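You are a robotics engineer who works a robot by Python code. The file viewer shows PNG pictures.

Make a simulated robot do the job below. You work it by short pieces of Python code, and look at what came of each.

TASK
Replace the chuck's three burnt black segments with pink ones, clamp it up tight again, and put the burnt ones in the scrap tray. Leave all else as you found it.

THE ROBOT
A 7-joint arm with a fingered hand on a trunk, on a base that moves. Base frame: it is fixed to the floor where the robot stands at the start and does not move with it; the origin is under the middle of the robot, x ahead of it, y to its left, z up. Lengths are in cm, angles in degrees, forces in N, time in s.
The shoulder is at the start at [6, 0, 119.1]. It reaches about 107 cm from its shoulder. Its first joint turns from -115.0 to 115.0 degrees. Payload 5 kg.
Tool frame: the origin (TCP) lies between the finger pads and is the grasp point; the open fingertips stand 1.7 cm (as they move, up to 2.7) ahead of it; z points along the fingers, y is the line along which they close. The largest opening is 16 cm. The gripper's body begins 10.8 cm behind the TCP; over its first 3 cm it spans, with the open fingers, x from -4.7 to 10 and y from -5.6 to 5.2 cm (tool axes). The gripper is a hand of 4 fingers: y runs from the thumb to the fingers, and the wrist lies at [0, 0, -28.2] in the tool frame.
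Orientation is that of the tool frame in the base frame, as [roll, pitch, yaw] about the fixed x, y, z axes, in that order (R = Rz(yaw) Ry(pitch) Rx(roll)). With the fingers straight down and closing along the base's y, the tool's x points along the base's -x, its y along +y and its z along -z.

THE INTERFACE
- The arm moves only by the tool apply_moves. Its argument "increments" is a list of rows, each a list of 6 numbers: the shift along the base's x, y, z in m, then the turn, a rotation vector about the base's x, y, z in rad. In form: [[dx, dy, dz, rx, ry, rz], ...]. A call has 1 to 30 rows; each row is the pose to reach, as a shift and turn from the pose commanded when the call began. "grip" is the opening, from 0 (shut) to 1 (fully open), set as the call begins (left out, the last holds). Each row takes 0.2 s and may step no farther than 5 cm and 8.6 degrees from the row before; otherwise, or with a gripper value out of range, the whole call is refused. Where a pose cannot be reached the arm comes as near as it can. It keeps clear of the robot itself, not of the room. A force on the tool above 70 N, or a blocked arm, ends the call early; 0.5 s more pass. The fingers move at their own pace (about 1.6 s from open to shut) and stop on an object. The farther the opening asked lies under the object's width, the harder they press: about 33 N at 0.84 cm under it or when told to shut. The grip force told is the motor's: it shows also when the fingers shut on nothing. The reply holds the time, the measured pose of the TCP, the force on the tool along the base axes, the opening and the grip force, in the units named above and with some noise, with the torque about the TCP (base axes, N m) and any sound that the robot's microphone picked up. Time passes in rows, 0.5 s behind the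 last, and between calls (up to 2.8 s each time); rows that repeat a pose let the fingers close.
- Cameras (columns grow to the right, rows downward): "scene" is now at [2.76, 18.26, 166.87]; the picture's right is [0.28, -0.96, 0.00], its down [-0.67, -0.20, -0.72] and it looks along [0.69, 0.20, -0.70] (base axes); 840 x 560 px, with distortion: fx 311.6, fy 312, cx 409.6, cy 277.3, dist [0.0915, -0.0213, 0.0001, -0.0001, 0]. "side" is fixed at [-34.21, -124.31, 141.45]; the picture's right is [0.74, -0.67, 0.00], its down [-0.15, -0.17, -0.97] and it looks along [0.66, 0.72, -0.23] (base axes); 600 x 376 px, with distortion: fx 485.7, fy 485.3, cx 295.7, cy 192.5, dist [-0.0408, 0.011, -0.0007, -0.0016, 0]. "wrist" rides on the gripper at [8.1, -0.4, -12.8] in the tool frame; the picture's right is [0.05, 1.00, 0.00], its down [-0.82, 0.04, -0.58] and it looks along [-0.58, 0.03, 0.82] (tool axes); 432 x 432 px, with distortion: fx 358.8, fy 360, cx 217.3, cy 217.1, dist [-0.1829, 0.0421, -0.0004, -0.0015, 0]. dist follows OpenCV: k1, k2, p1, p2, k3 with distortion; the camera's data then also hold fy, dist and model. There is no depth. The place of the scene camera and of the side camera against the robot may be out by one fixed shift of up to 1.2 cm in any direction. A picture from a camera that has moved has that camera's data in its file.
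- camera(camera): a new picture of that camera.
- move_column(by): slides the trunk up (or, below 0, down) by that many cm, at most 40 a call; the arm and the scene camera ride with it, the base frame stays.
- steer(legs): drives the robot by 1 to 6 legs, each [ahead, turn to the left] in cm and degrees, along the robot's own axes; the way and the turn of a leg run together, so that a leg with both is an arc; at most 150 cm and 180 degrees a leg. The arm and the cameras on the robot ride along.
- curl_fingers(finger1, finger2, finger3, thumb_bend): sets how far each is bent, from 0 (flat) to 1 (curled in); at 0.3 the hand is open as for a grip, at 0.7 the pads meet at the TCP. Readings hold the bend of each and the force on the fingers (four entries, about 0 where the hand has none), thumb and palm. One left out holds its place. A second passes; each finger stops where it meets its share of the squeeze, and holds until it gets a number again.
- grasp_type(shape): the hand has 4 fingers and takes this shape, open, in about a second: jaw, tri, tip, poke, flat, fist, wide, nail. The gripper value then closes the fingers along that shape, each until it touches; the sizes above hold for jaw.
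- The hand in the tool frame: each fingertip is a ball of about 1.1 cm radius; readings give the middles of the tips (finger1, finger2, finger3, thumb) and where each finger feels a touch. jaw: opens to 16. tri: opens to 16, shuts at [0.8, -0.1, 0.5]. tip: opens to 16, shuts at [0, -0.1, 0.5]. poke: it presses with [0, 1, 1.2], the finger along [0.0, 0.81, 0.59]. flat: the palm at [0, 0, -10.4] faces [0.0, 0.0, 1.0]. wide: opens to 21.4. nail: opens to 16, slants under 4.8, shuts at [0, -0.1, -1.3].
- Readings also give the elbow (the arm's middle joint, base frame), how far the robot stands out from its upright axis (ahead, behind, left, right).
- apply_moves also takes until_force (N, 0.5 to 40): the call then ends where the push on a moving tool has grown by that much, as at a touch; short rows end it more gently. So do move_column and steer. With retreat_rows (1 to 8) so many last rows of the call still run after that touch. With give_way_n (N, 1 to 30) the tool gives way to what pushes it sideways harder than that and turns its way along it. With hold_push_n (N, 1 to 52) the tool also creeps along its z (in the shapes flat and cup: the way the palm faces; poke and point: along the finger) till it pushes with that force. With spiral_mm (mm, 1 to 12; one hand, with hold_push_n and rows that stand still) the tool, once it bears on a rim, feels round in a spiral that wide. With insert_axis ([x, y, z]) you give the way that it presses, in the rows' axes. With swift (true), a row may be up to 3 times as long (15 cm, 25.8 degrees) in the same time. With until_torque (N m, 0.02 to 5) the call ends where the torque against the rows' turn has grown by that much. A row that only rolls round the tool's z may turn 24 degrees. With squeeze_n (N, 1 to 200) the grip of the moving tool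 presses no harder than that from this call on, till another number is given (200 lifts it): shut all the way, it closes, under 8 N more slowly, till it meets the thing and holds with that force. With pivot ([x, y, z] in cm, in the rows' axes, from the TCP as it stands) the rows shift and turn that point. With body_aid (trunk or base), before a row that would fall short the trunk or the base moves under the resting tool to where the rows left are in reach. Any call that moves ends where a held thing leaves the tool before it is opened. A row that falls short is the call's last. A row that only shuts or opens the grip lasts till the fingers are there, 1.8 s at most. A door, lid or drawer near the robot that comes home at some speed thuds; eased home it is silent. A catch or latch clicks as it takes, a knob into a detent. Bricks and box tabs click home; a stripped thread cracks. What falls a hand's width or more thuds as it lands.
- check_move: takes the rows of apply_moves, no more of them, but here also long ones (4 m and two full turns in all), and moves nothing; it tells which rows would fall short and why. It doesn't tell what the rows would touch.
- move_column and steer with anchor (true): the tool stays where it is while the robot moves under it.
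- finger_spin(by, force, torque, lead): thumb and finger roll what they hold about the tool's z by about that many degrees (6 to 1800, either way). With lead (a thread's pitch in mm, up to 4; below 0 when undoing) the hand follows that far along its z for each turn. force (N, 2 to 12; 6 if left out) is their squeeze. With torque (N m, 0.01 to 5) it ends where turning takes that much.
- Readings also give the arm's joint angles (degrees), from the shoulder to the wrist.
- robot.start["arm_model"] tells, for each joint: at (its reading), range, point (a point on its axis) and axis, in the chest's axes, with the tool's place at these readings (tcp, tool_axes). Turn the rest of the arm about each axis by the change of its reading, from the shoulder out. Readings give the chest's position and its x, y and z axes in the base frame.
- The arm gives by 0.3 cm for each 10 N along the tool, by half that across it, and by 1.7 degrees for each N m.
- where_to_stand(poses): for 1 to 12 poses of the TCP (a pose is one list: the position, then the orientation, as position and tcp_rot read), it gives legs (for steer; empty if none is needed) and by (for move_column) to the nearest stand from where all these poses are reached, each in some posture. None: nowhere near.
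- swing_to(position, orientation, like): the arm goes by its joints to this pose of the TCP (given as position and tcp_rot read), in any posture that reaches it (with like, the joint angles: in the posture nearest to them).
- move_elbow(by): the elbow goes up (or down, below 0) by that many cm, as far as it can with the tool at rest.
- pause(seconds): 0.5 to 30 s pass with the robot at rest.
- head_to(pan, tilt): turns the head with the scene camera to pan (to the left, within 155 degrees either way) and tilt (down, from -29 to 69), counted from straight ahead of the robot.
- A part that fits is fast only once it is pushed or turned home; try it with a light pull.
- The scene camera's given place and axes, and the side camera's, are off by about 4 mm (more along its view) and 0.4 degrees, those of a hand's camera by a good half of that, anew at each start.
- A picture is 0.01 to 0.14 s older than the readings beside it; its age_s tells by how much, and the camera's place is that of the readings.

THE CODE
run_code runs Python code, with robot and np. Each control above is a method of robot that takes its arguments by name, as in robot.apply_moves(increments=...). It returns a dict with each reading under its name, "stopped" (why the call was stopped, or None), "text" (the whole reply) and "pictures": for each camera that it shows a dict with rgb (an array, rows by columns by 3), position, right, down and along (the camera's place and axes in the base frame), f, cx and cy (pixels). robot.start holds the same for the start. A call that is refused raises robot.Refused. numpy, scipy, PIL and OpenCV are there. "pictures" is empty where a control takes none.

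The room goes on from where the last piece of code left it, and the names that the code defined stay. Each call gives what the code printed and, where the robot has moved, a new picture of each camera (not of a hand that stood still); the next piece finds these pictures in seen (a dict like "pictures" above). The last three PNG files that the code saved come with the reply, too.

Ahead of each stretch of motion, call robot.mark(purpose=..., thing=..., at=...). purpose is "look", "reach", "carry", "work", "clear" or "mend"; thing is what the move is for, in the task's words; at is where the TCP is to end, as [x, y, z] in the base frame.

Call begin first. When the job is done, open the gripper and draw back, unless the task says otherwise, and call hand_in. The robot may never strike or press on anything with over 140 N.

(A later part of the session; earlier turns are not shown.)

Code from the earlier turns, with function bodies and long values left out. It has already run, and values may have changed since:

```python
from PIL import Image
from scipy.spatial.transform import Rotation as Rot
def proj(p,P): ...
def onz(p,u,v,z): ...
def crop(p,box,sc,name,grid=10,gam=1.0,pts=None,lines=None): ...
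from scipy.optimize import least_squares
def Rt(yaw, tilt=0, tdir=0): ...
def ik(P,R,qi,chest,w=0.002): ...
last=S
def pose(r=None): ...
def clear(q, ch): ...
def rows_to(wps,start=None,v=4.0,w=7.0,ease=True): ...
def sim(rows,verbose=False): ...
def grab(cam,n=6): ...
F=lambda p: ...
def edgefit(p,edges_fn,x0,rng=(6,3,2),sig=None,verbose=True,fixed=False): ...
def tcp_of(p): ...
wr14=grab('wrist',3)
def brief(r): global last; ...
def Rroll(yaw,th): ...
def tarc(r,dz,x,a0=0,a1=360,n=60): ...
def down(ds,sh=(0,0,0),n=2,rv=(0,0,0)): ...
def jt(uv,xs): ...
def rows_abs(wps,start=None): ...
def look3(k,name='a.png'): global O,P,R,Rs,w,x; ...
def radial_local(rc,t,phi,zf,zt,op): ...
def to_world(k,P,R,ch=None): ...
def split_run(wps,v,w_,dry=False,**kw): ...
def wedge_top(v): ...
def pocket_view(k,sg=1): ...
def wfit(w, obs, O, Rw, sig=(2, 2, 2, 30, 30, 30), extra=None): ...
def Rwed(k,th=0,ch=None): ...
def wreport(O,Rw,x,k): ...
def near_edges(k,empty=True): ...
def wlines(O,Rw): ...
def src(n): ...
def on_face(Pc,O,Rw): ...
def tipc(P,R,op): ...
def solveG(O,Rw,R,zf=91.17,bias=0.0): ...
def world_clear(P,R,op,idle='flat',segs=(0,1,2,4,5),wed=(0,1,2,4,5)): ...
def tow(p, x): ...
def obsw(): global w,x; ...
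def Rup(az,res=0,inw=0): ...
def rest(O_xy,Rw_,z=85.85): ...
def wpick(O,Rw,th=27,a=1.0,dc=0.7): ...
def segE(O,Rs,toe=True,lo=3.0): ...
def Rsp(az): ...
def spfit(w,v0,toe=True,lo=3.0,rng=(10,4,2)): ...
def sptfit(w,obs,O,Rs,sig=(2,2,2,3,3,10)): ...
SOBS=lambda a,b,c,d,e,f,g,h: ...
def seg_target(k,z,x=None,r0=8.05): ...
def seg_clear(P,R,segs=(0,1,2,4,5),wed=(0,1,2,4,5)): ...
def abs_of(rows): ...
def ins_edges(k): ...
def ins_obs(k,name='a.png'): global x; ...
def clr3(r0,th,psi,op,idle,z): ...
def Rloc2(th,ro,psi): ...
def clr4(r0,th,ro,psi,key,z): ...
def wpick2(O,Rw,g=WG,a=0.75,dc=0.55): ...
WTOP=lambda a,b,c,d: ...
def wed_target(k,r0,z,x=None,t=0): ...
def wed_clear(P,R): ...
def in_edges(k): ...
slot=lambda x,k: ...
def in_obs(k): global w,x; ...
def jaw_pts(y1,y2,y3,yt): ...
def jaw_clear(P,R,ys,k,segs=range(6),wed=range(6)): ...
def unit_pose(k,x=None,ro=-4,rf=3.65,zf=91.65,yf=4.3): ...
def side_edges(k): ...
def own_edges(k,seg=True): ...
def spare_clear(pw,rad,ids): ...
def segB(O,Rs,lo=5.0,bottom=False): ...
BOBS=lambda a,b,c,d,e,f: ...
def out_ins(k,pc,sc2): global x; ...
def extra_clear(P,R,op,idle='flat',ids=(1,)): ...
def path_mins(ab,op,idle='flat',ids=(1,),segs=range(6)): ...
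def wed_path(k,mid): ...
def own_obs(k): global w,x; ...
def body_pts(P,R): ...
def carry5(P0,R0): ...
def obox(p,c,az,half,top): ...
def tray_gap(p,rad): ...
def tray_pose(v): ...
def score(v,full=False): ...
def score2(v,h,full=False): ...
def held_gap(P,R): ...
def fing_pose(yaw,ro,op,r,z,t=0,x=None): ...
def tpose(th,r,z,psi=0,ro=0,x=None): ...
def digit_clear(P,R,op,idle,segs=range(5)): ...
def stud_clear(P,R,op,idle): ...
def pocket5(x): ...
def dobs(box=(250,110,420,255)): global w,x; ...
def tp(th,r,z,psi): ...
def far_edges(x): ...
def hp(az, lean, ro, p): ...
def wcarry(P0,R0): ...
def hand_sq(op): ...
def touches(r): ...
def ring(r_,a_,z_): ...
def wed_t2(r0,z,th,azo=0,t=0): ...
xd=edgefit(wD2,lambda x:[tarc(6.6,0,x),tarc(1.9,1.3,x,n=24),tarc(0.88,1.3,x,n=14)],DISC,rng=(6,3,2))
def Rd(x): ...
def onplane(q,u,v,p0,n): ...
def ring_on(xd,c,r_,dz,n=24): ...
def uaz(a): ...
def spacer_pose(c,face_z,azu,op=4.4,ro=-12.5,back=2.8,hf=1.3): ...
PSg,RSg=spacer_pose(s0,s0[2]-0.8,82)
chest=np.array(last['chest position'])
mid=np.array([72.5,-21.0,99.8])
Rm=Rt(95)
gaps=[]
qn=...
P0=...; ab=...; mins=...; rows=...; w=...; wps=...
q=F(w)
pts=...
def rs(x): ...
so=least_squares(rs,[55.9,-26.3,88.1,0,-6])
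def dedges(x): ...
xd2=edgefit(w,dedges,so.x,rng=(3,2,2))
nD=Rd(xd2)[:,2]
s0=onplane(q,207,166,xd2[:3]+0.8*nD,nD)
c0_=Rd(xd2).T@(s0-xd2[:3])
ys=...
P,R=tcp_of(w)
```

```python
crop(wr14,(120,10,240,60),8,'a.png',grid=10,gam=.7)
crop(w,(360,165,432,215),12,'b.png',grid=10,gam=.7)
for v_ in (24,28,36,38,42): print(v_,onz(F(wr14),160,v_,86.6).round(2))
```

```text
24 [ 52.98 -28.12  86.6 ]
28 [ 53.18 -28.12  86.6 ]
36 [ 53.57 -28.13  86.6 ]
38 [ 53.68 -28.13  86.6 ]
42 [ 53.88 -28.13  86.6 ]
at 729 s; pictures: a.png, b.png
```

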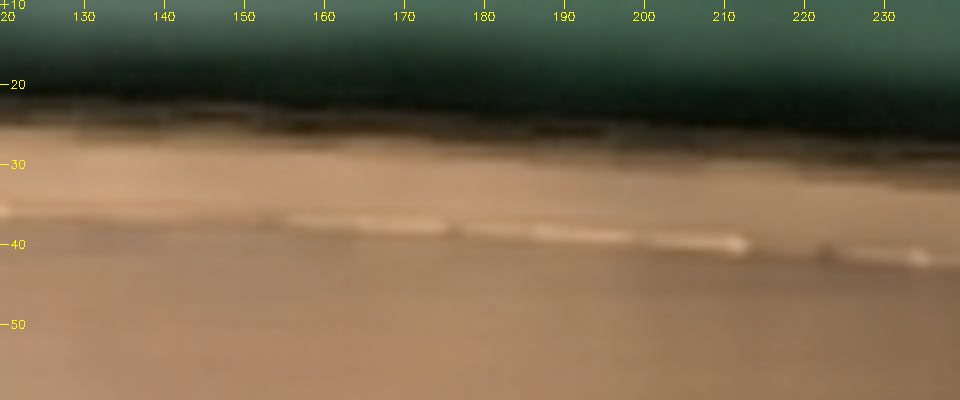

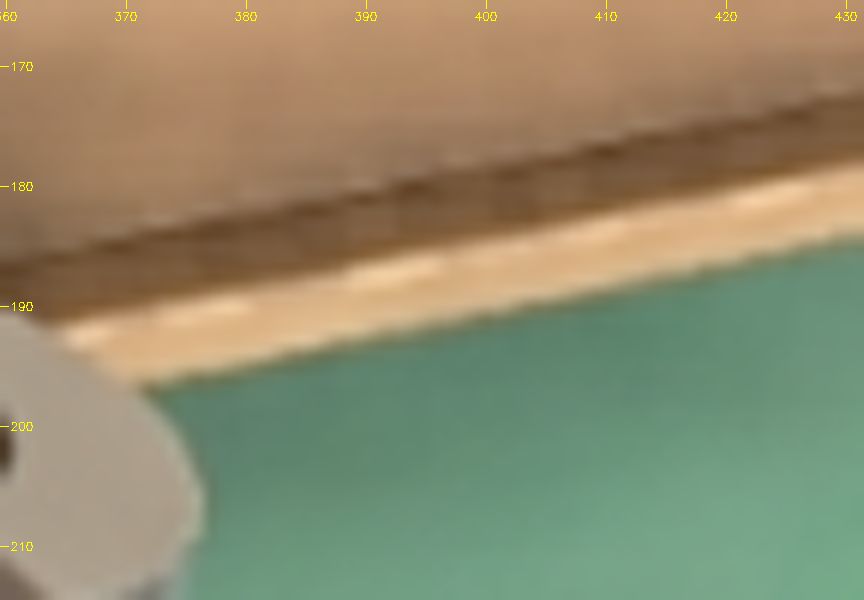

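```python
xd=xd2.copy(); RDk=Rd(xd)
def dw(p): return xd[:3]+RDk@np.array(p,float)
def dl(p): return RDk.T@(np.array(p)-xd[:3])
uu=uaz(87); RSg=Rroll(-3,-12.5)
Fg=dw(np.r_[ys[:2],1.25]-2.8*uu); PSg=Fg-RSg@np.array([0,3.3,0.57])
d=PSg-P; rv=Rot.from_matrix(RSg@R.T).as_rotvec(); h=-d[2]; print(d.round(2),np.degrees(rv).round(1),dl(PSg+RSg@[0,-3.46,0.44]).round(2))
r=brief(robot.apply_moves(increments=down([0.2,0.7,1.4,2.1,2.7,h-.75,h-.45,h-.25,h-.1,h+.05,h+.2],np.r_[d[:2],0],3,rv),until_force=2.0))
def sobs(box=(140,90,330,260)):
    global w,ys,xd,RDk
    w=grab('wrist',4); q=F(w); P,R=tcp_of(w)
    xd=edgefit(w,lambda x:[tarc(6.6,0,x,-55,60,30),tarc(6.6,0,x,125,230,26)],xd,rng=(6,3,2),sig=[1,1,.3,.1,.1]); RDk=Rd(xd)
    ys=edgefit(w,lambda y:[ring_on(xd,y,1.49,y[2]),ring_on(xd,y,0.84,y[2],14)],ys,rng=(5,2,2),sig=[1,1,.03])
    print('ring r',np.hypot(*ys[:2]).round(2),'tips',[dl(P+R@np.array(last['fingertips'][i])).round(2) for i in(1,3)],'ring in tool',(R.T@(dw(ys)-P)).round(2))
    crop(w,box,5,'a.png',grid=10,gam=.8,lines=[proj(q,l) for l in [tarc(6.6,0,xd),ring_on(xd,ys,1.49,ys[2]),ring_on(xd,ys,.84,ys[2])]])
sobs()
```

```text
[-0.82  0.12 -3.96] [0.  0.1 5.3] [ 3.52  7.23 -0.13]
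stopped in row 11: the force on the tool changed by as much as was asked; the commanded pose now lies on the row's line, as far along as the tool got [59.44, -22.53, 89.4] [167.4, 0.0, -3.4] F [-0.2, 0.3, 0.9] T [-0.01, 0.01, -0.01] open 4.45 [0.0, 0.8, 0.1, 0.1, 0.0] [-0.02, 3.27, 0.55] [-0.04, -3.46, 0.44] idle 12.51 12.41 ['touch: [-, [0.58, 3.19, 1.9], -, -]']
edgefit [ 55.936 -26.396  87.899   0.615  -5.773] n 53 / 54 med 0.25
edgefit [3.475 3.542 0.816] n 32 / 36 med 0.25
ring r 4.96 tips [array([3.39, 0.85, 1.21]), array([ 3.6 ,  7.42, -0.26])] ring in tool [-0.05  0.56  0.3 ]
at 732 s; pictures: scene, wrist, side, a.png
```

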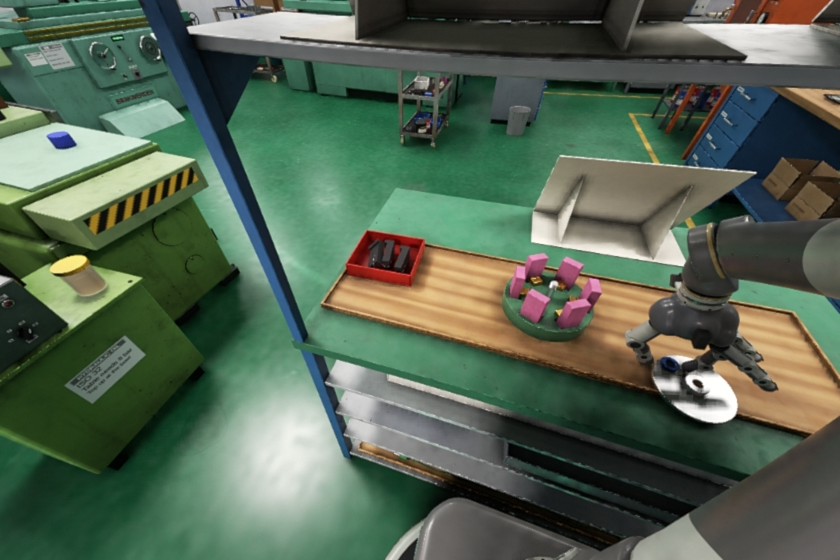

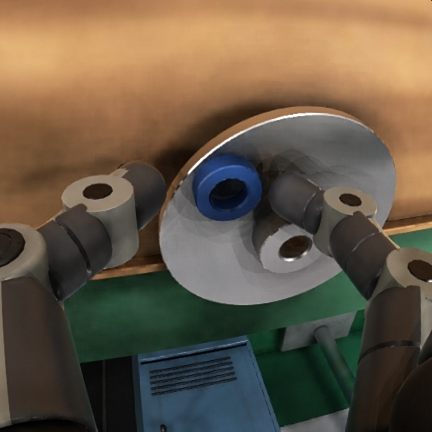

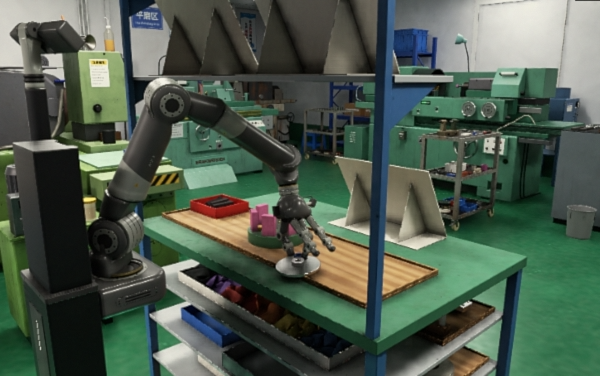

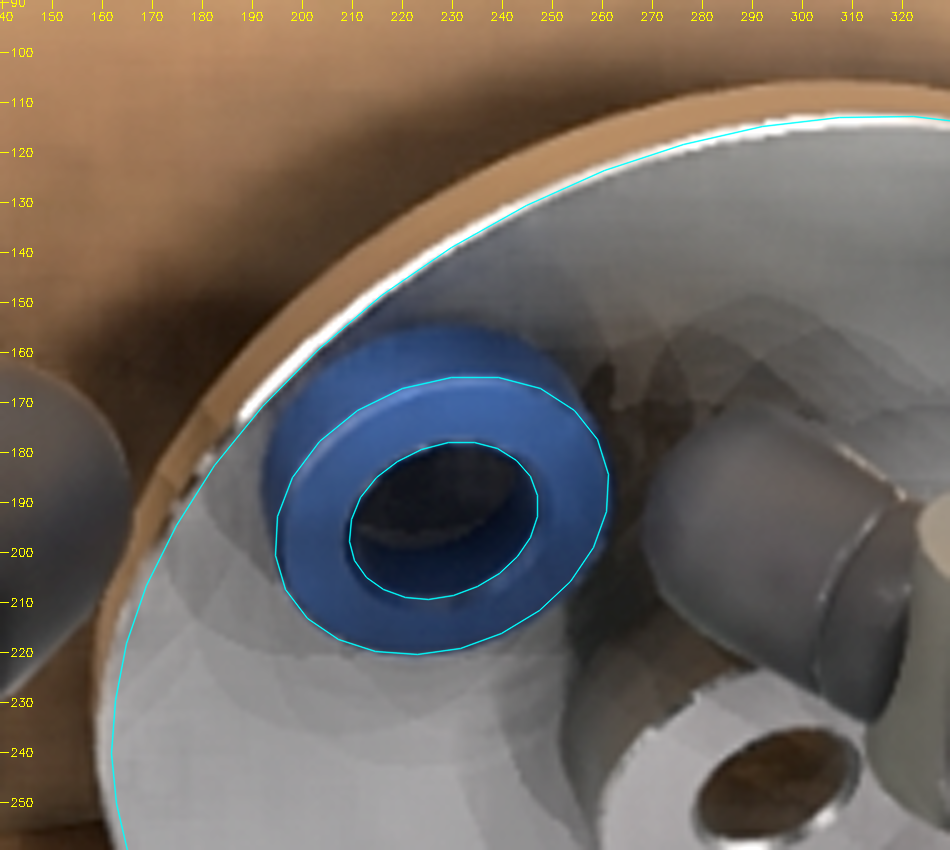

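```python
P0,R0=pose(); uw=RDk@uaz(87)
rv=np.radians(-5.0)*uaz(87)
print('z axis after',(Rot.from_rotvec(rv).as_matrix()@R0)[:,2].round(3))
r=brief(robot.apply_moves(increments=down([-0.03,-0.02,0,0],0.55*uw-0.03*R0[:,0],4,rv),pivot=[float(a) for a in R0@[0,3.3,0.57]]))
r=brief(robot.apply_moves(increments=down([-0.03,-0.07,-0.11,-0.14,-0.14,-0.14,-0.14,-0.14]),grip=0.0,squeeze_n=4)); print(r['fingertips'],r['finger_force'])
ys[:2]+=1.1*uaz(87)[:2]; sobs()
```

```text
z axis after [ 0.072 -0.222 -0.972]
None [59.55, -21.95, 89.49] [167.3, -5.0, -2.8] F [-0.1, 0.4, 0.5] T [-0.03, -0.02, 0.0] open 4.46 [0.0, 0.0, 0.0, 0.1, 0.0] [-0.02, 3.27, 0.55] [-0.04, -3.46, 0.44] idle 12.51 12.41 []
None [59.43, -21.87, 89.61] [167.3, -5.0, -2.8] F [0.03, 0.16, 0.44] T [-0.01, -0.02, -0.03] open 2.6 [0.1, 3.9, 0.1, 0.1, 3.1] [0.07, 2.45, 0.54] [-0.06, -2.5, 0.42] idle 11.15 11.04 ['touch: [-, [0.09, 1.81, 1.07], -, [-0.22, -1.39, 0.74]]']
[[2.98, 11.15, -0.42], [0.07, 2.45, 0.54], [-3.02, 11.04, -0.28], [-0.06, -2.5, 0.42]] 3.0
edgefit [ 55.664 -26.395  87.969   0.602  -5.482] n 49 / 54 med 0.26
edgefit [3.295 4.386 0.823] n 31 / 36 med 0.37
ring r 5.49 tips [array([3.57, 2.16, 1.2 ]), array([3.67, 7.  , 0.15])] ring in tool [-0.31  0.21  0.39]
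at 736 s; pictures: scene, wrist, side, a.png
```

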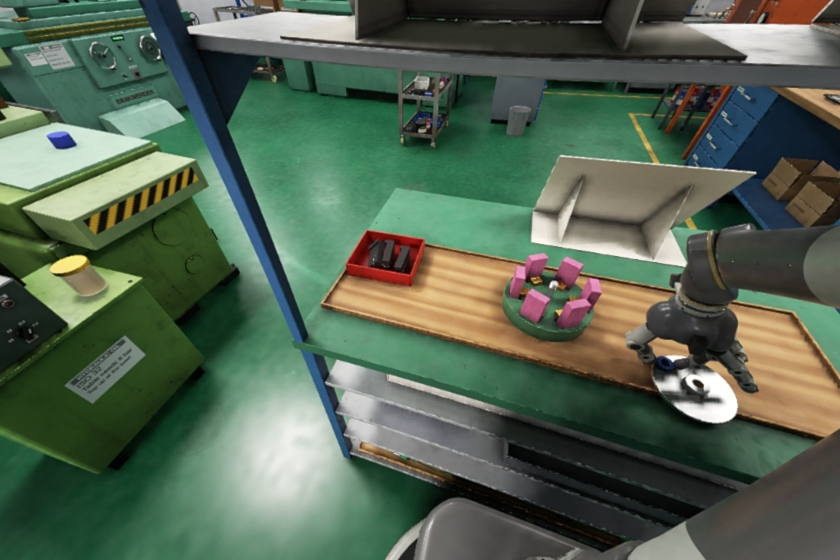

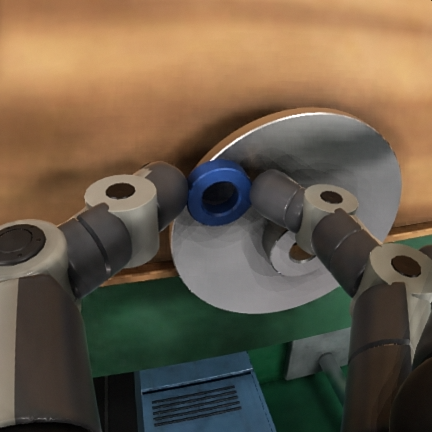

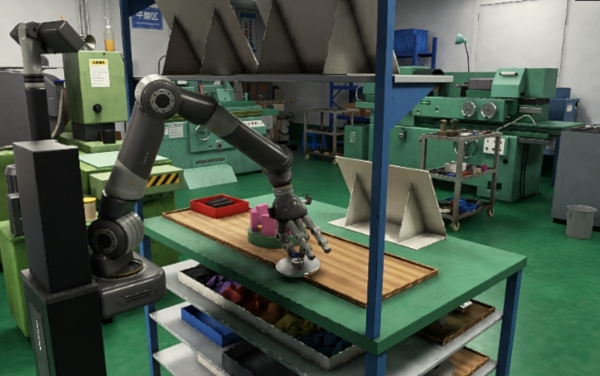

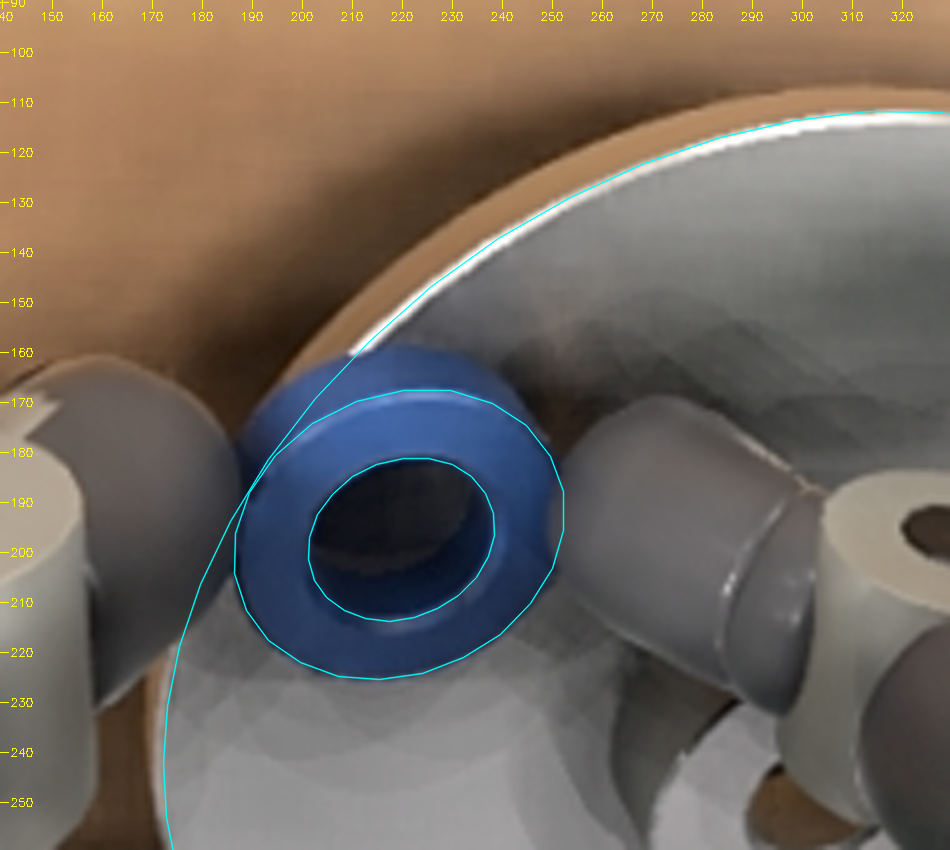

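```python
P,R=tcp_of(w); nD=RDk[:,2]; uw=RDk@uaz(87)
SPt=R.T@(dw([ys[0],ys[1],0])-P)   # spacer's bottom centre in the tool
tgt=dw(np.r_[0.6*uaz(87)[:2],1.3+0.75]); sh=tgt-(P+R@SPt); print(sh.round(2))
P0,R0=pose()
robot.mark(purpose='carry',thing="blue spacer onto the disc's hub",at=[float(a) for a in P0+sh-0.6*nD])
r=brief(robot.apply_moves(increments=rows_abs([(P0+a*nD,R0) for a in (0.1,0.3,0.6)])))
if r['opening']>2.2 and min(r['finger forces'][1],r['finger forces'][4])>1.5:
    rows=rows_to([(P0+2.1*nD+0.1*(sh-(sh@nD)*nD),R0),(P0+sh+0.1*nD,R0)],v=1.0); r=brief(robot.apply_moves(increments=rows+[rows[-1]]))
w=grab('wrist',4); crop(w,(140,110,330,280),5,'a.png',grid=10,gam=.8)
```

```text
[-3.44 -3.81  1.69]
None [59.38, -21.98, 90.17] [167.3, -5.0, -2.8] F [1.2, -0.5, 0.2] T [0.0, -0.01, 0.0] open 2.56 [0.1, 2.7, 0.0, 0.0, 2.8] [0.02, 2.37, 0.63] [-0.06, -2.5, 0.42] idle 11.15 11.11 ['touch: [-, [-0.05, 1.63, 0.87], -, [-0.23, -1.4, 0.67]]']
None [56.12, -25.49, 91.43] [167.4, -5.0, -2.8] F [-0.1, 0.4, -1.2] T [0.0, -0.02, 0.01] open 2.56 [0.0, 2.7, 0.0, 0.1, 2.8] [0.02, 2.37, 0.63] [-0.06, -2.5, 0.42] idle 11.15 11.11 ['touch: [-, [-0.09, 1.65, 0.9], -, [-0.21, -1.36, 0.66]]']
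at 739 s; pictures: scene, wrist, side, a.png
```

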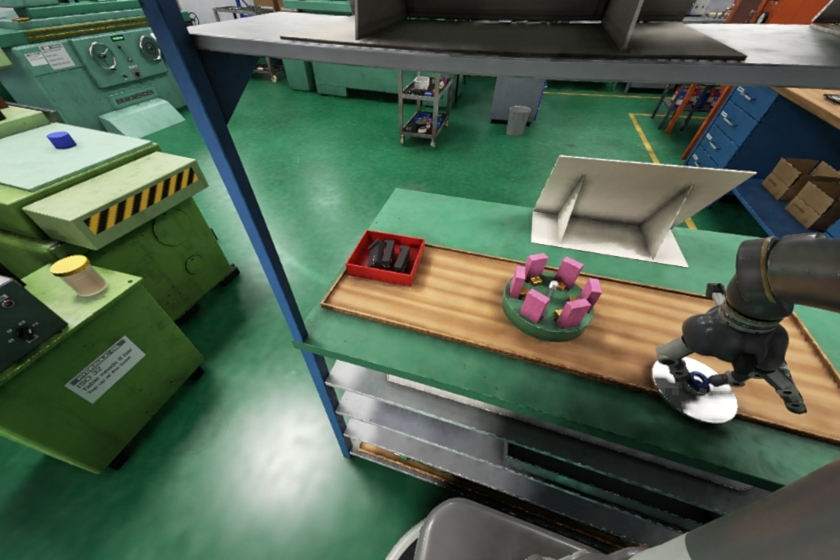

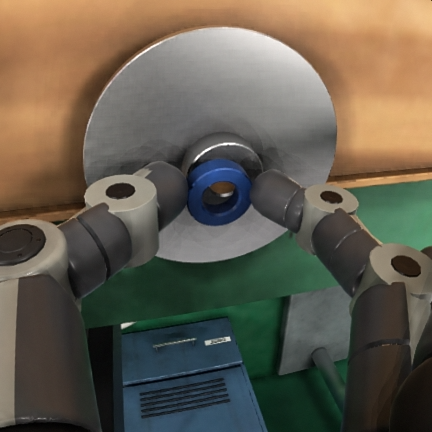

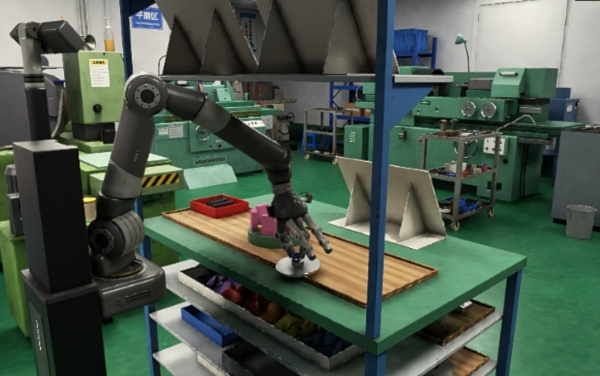

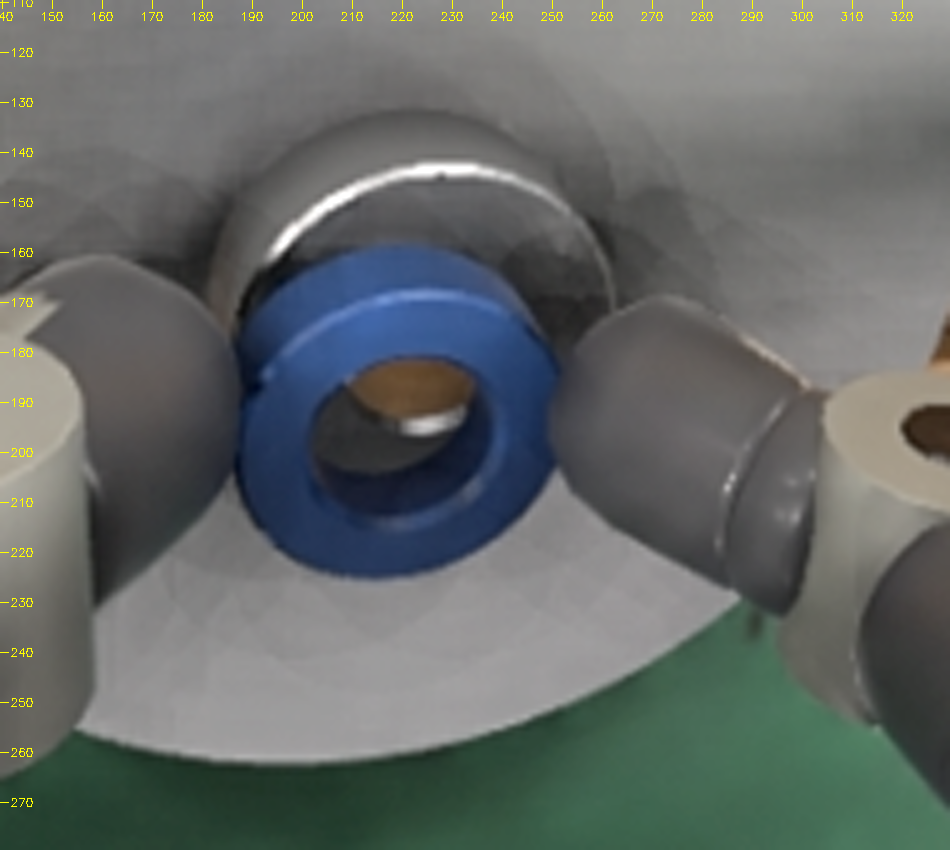

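```python
def dfit(w,xd,sig=[1,1,.3,.3,.3],rng=(8,3,2)):
    return edgefit(w,lambda x:[tarc(6.6,0,x,-65,65,40),tarc(6.6,0,x,150,215,20),tarc(1.9,1.3,x,-70,50,14)],xd,rng=rng,sig=sig)
xd=dfit(w,xd); RDk=Rd(xd); P,R=tcp_of(w); L=dl(P+R@SPt); print('spacer bottom',L.round(2),'tips',[dl(P+R@np.array(last['fingertips'][i])).round(2) for i in(1,3)])
crop(w,(70,15,350,280),3.5,'a.png',grid=20,gam=.8,lines=[proj(F(w),l) for l in [tarc(6.6,0,xd),tarc(1.9,1.3,xd),tarc(.88,1.3,xd),ring_on(xd,L,1.49,L[2]+.8),ring_on(xd,L,.84,L[2]+.8)]])
```

```text
edgefit [ 55.774 -26.327  88.027   0.347  -6.071] n 71 / 71 med 0.27
spacer bottom [0.02 0.6  2.12] tips [array([ 0.26, -1.58,  3.2 ]), array([0.39, 3.21, 2.29])]
at 739 s; pictures: a.png
```

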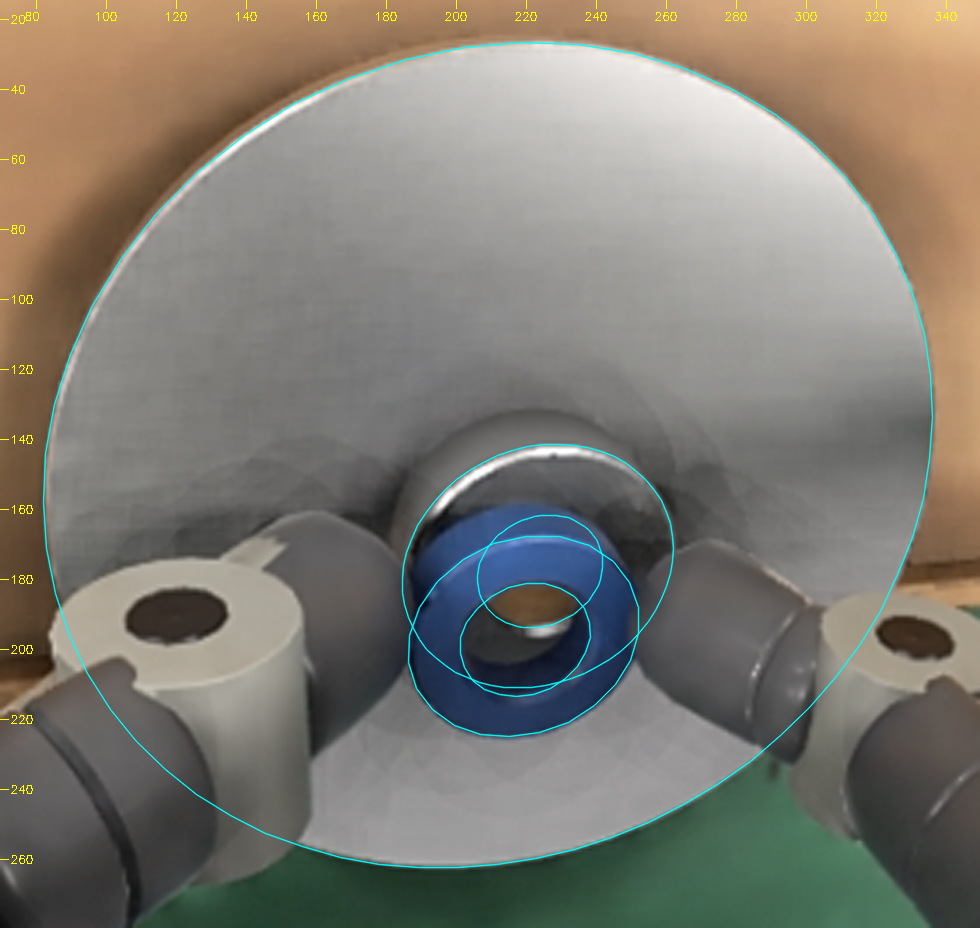

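```python
P0,R0=pose(); nD=RDk[:,2]
r=brief(robot.apply_moves(increments=rows_abs([(P0-a*nD,R0) for a in (0.15,0.35,0.5,0.62,0.74,0.86,0.98)]),until_force=2.0))
r=brief(robot.apply_moves(increments=down([0]*4),grip=0.215))
ys=np.array([0.02,0.6,2.1])
def hobs(box=(150,115,310,260)):
    global w,ys,xd,RDk
    w=grab('wrist',5); q=F(w); P,R=tcp_of(w)
    xd=dfit(w,xd); RDk=Rd(xd)
    ys=edgefit(w,lambda y:[ring_on(xd,y,1.49,y[2]),ring_on(xd,y,0.84,y[2],14)],ys,rng=(5,2,2),sig=[1,1,.01])
    print('ring',ys.round(2),'tips',[dl(P+R@np.array(last['fingertips'][i])).round(2) for i in(1,3)])
    crop(w,box,6,'a.png',grid=10,gam=.8,lines=[proj(q,l) for l in [tarc(1.9,1.3,xd),ring_on(xd,ys,1.49,ys[2]),ring_on(xd,ys,.84,ys[2])]])
hobs()
```

```text
stopped in row 7: the force on the tool changed by as much as was asked; the commanded pose now lies on the row's line, as far along as the tool got [56.05, -25.67, 90.53] [167.3, -5.0, -2.8] F [-0.5, -0.2, 1.2] T [-0.01, 0.04, 0.0] open 2.57 [0.0, 3.4, 0.0, 0.0, 2.9] [0.02, 2.37, 0.63] [-0.06, -2.5, 0.42] idle 11.15 11.11 ['touch: [-, [-0.11, 1.66, 0.85], -, [-0.15, -1.4, 0.59]]']
None [56.12, -25.67, 90.68] [167.3, -5.0, -2.8] F [0.12, 0.01, 0.38] T [-0.01, 0.0, 0.0] open 3.46 [0.0, 0.1, 0.1, 0.0, 0.0] [0.06, 2.81, 0.59] [0.02, -3.02, 0.46] idle 12.47 12.42 []
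edgefit [ 55.817 -26.24   87.964   0.19   -6.28 ] n 69 / 71 med 0.23
edgefit [-0.022  0.508  2.102] n 34 / 36 med 0.44
ring [-0.02  0.51  2.1 ] tips [array([ 0.25, -2.04,  2.47]), array([0.46, 3.66, 1.27])]
at 743 s; pictures: scene, wrist, side, a.png
```

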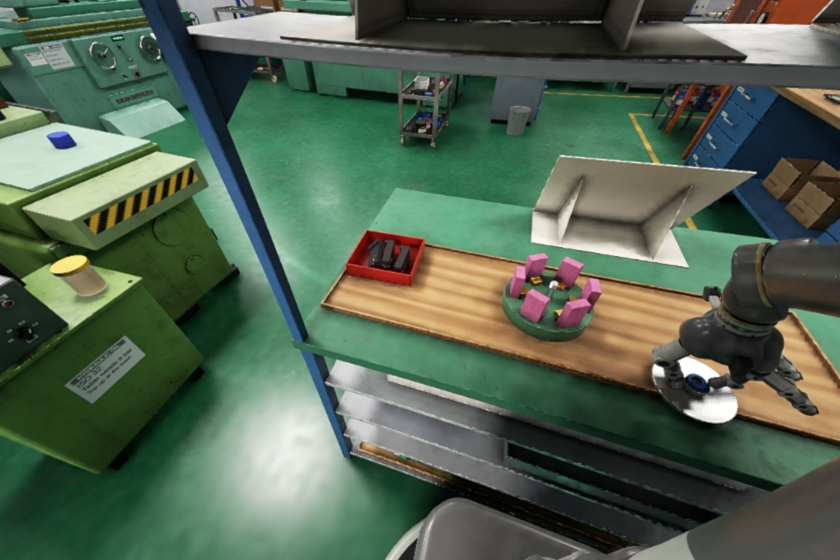

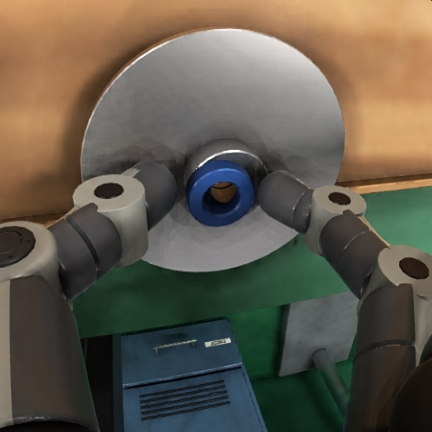

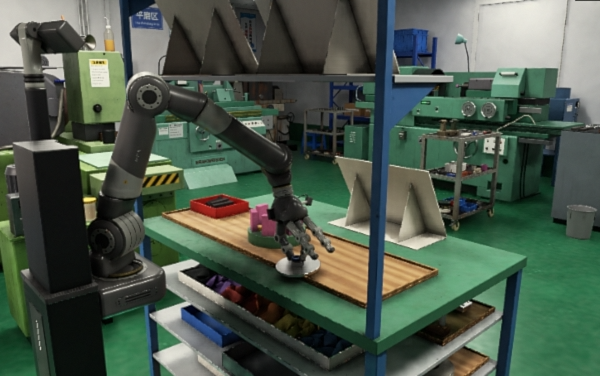

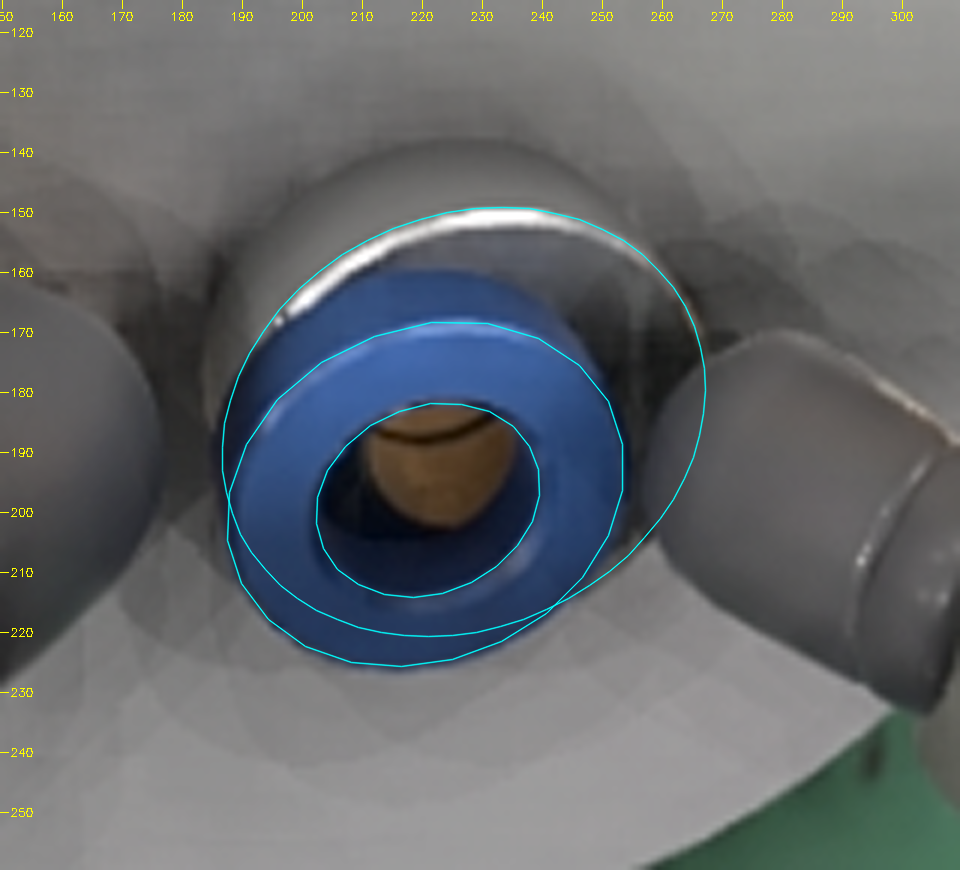

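```python
P0,R0=pose()
robot.mark(purpose='work',thing="blue spacer, centred on the disc's hub",at=[float(a) for a in P0+RDk@[-0.48,-0.98,1.1]])
pts_=[(-0.1,0,0.3),(-0.33,-0.05,0.8),(-0.47,-0.2,1.08),(-0.48,-0.42,1.1),(-0.48,-0.62,1.1),(-0.48,-0.76,1.1),(-0.48,-0.8,1.1)]
r=brief(robot.apply_moves(increments=rows_abs([(P0+RDk@np.array(p),R0) for p in pts_]),until_force=2.5))
ys[1]=0.2; hobs()
```

```text
None [55.51, -26.42, 91.56] [167.3, -5.0, -2.9] F [0.7, 0.7, 0.4] T [0.04, 0.0, -0.01] open 3.47 [0.1, 0.0, 0.0, 0.0, 0.2] [0.06, 2.81, 0.59] [0.02, -3.02, 0.46] idle 12.47 12.42 []
edgefit [ 55.914 -26.248  88.067   0.203  -6.088] n 71 / 71 med 0.32
edgefit [-0.053  0.164  2.105] n 33 / 36 med 0.46
ring [-0.05  0.16  2.1 ] tips [array([-0.25, -2.8 ,  3.55]), array([-0.03,  2.9 ,  2.35])]
at 745 s; pictures: scene, wrist, side, a.png
```

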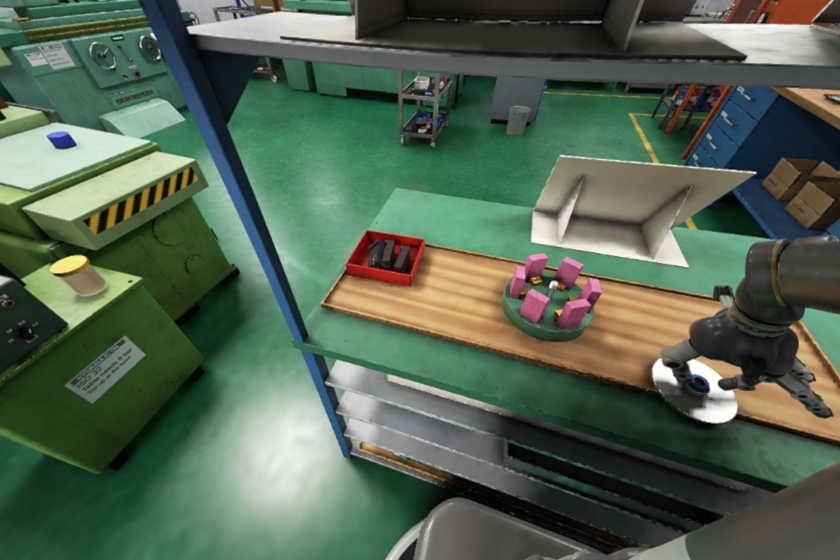

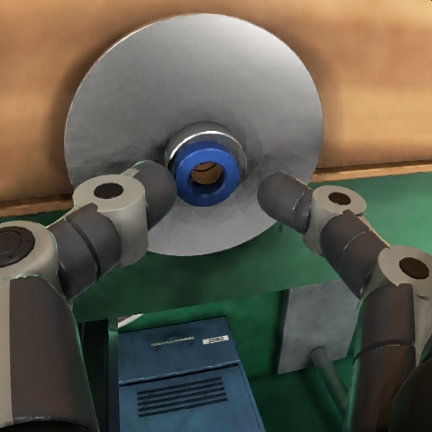

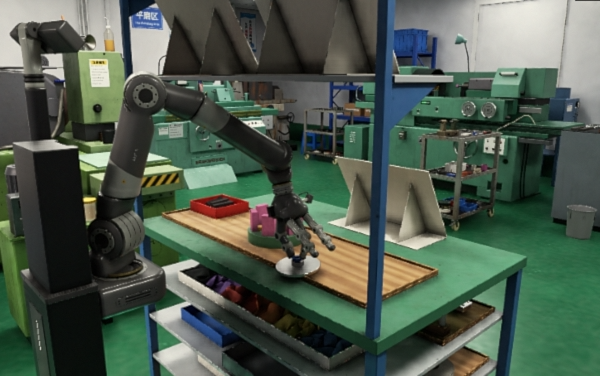

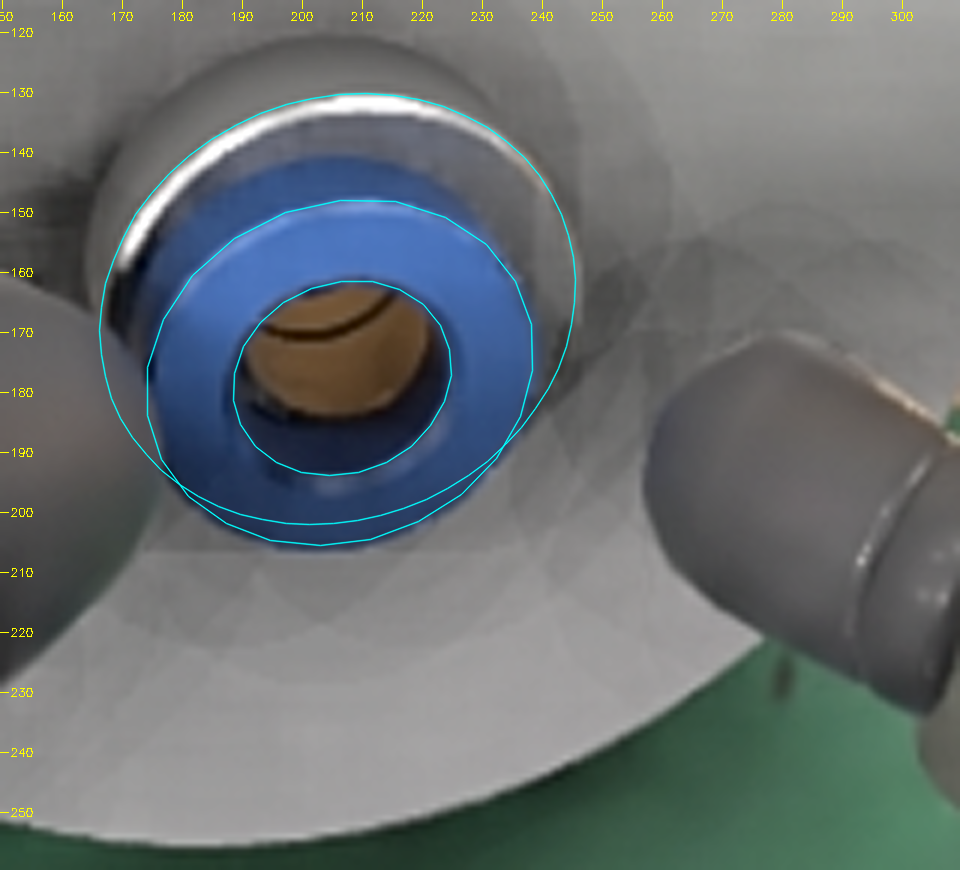

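```python
import inspect
hobs()
Image.fromarray(w['rgb']).resize((864,864),Image.BICUBIC).save('b.png')
s=grab('scene',3); Image.fromarray(s['rgb']).save('c.png')
```

```text
edgefit [ 55.914 -26.249  88.07    0.194  -6.094] n 71 / 71 med 0.3
edgefit [-0.047  0.16   2.108] n 33 / 36 med 0.3
ring [-0.05  0.16  2.11] tips [array([-0.25, -2.8 ,  3.54]), array([-0.03,  2.9 ,  2.35])]
at 745 s; pictures: a.png, b.png, c.png
```

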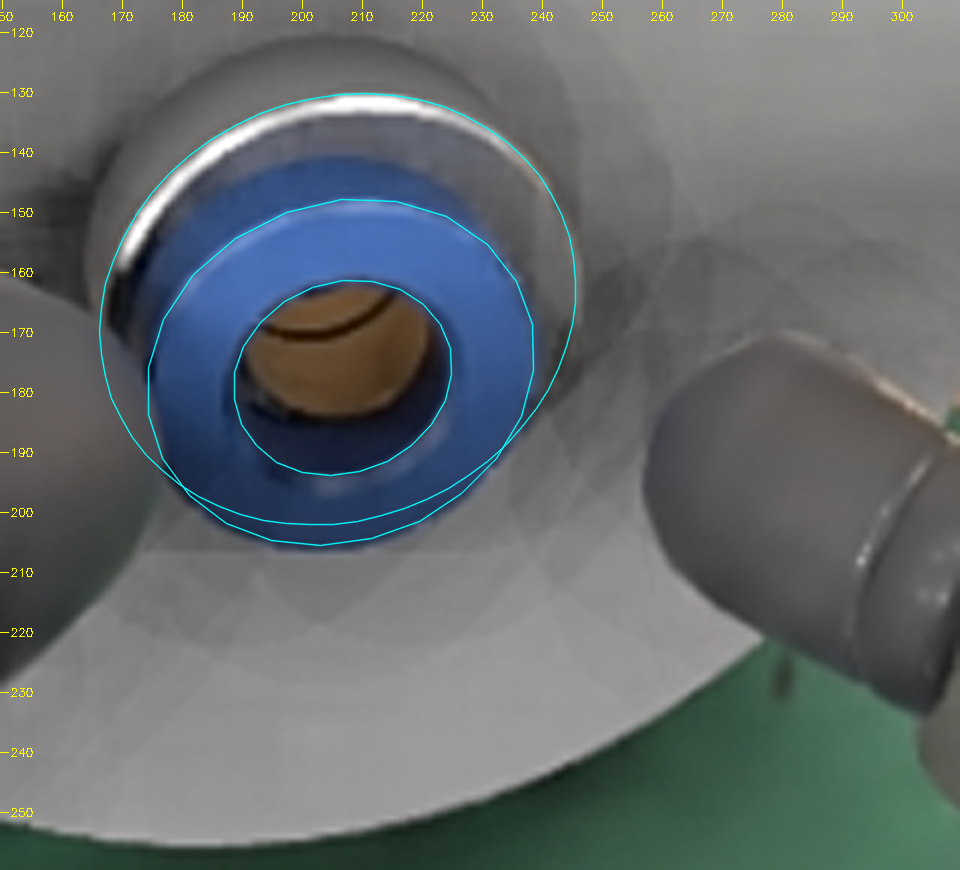

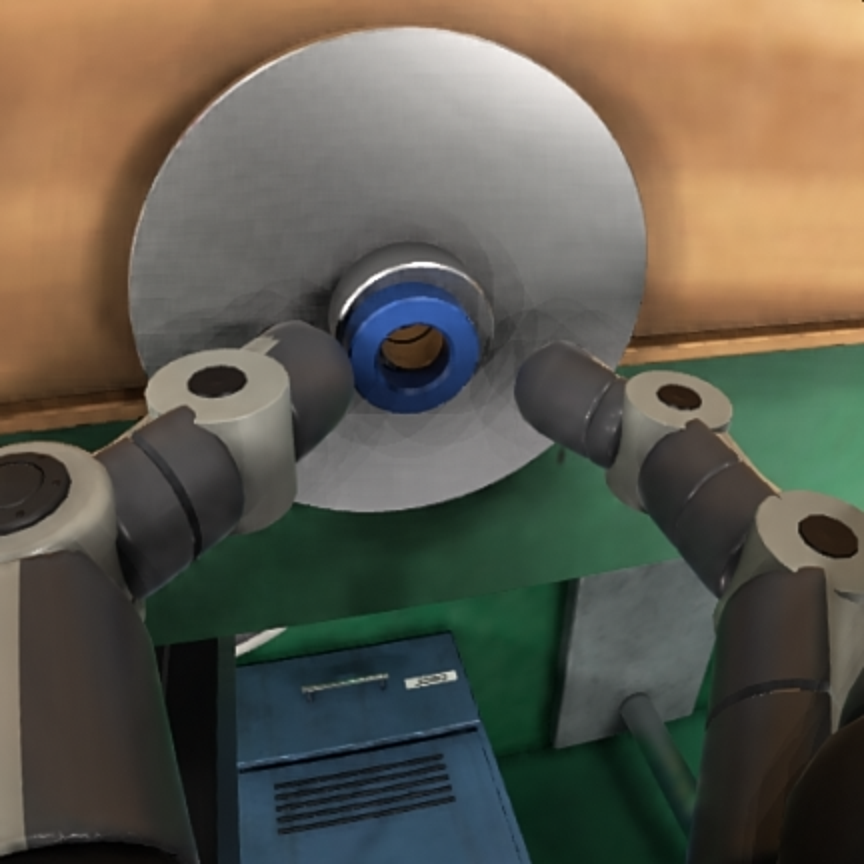

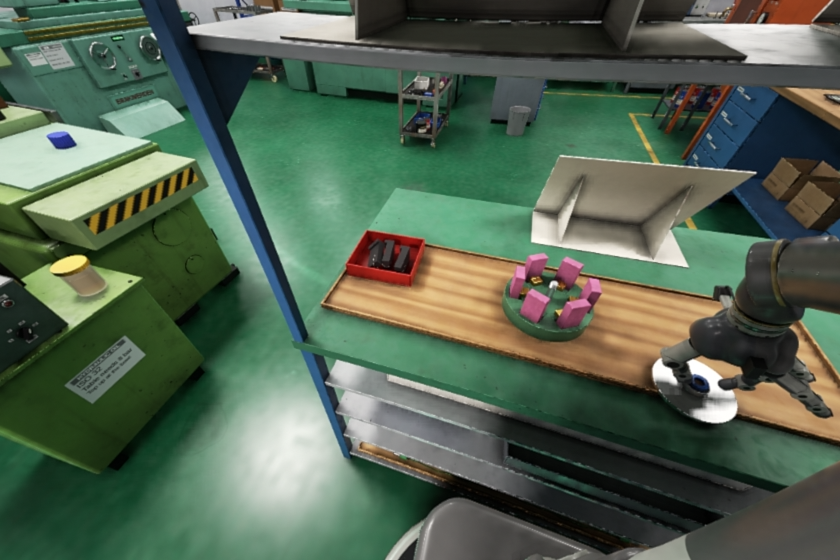

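```python
P0,R0=pose()
d=RDk@np.array([0.02,-0.15,0])
rows=[[float(a) for a in np.r_[d*t/100,0,0,0]] for t in (.5,1,1)]
r=brief(robot.apply_moves(increments=rows))
hobs()
```

```text
None [55.51, -26.59, 91.59] [167.3, -5.0, -2.8] F [-0.4, -0.4, 0.0] T [-0.01, 0.01, 0.02] open 3.47 [0.0, 0.0, 0.0, 0.1, 0.1] [0.06, 2.81, 0.59] [0.02, -3.02, 0.46] idle 12.47 12.42 []
edgefit [ 55.844 -26.158  88.013   0.103  -6.098] n 70 / 71 med 0.3
edgefit [-0.055  0.009  2.11 ] n 34 / 36 med 0.5
ring [-0.05  0.01  2.11] tips [array([-0.2 , -2.96,  3.52]), array([0.02, 2.75, 2.34])]
at 745 s; pictures: scene, wrist, side, a.png
```

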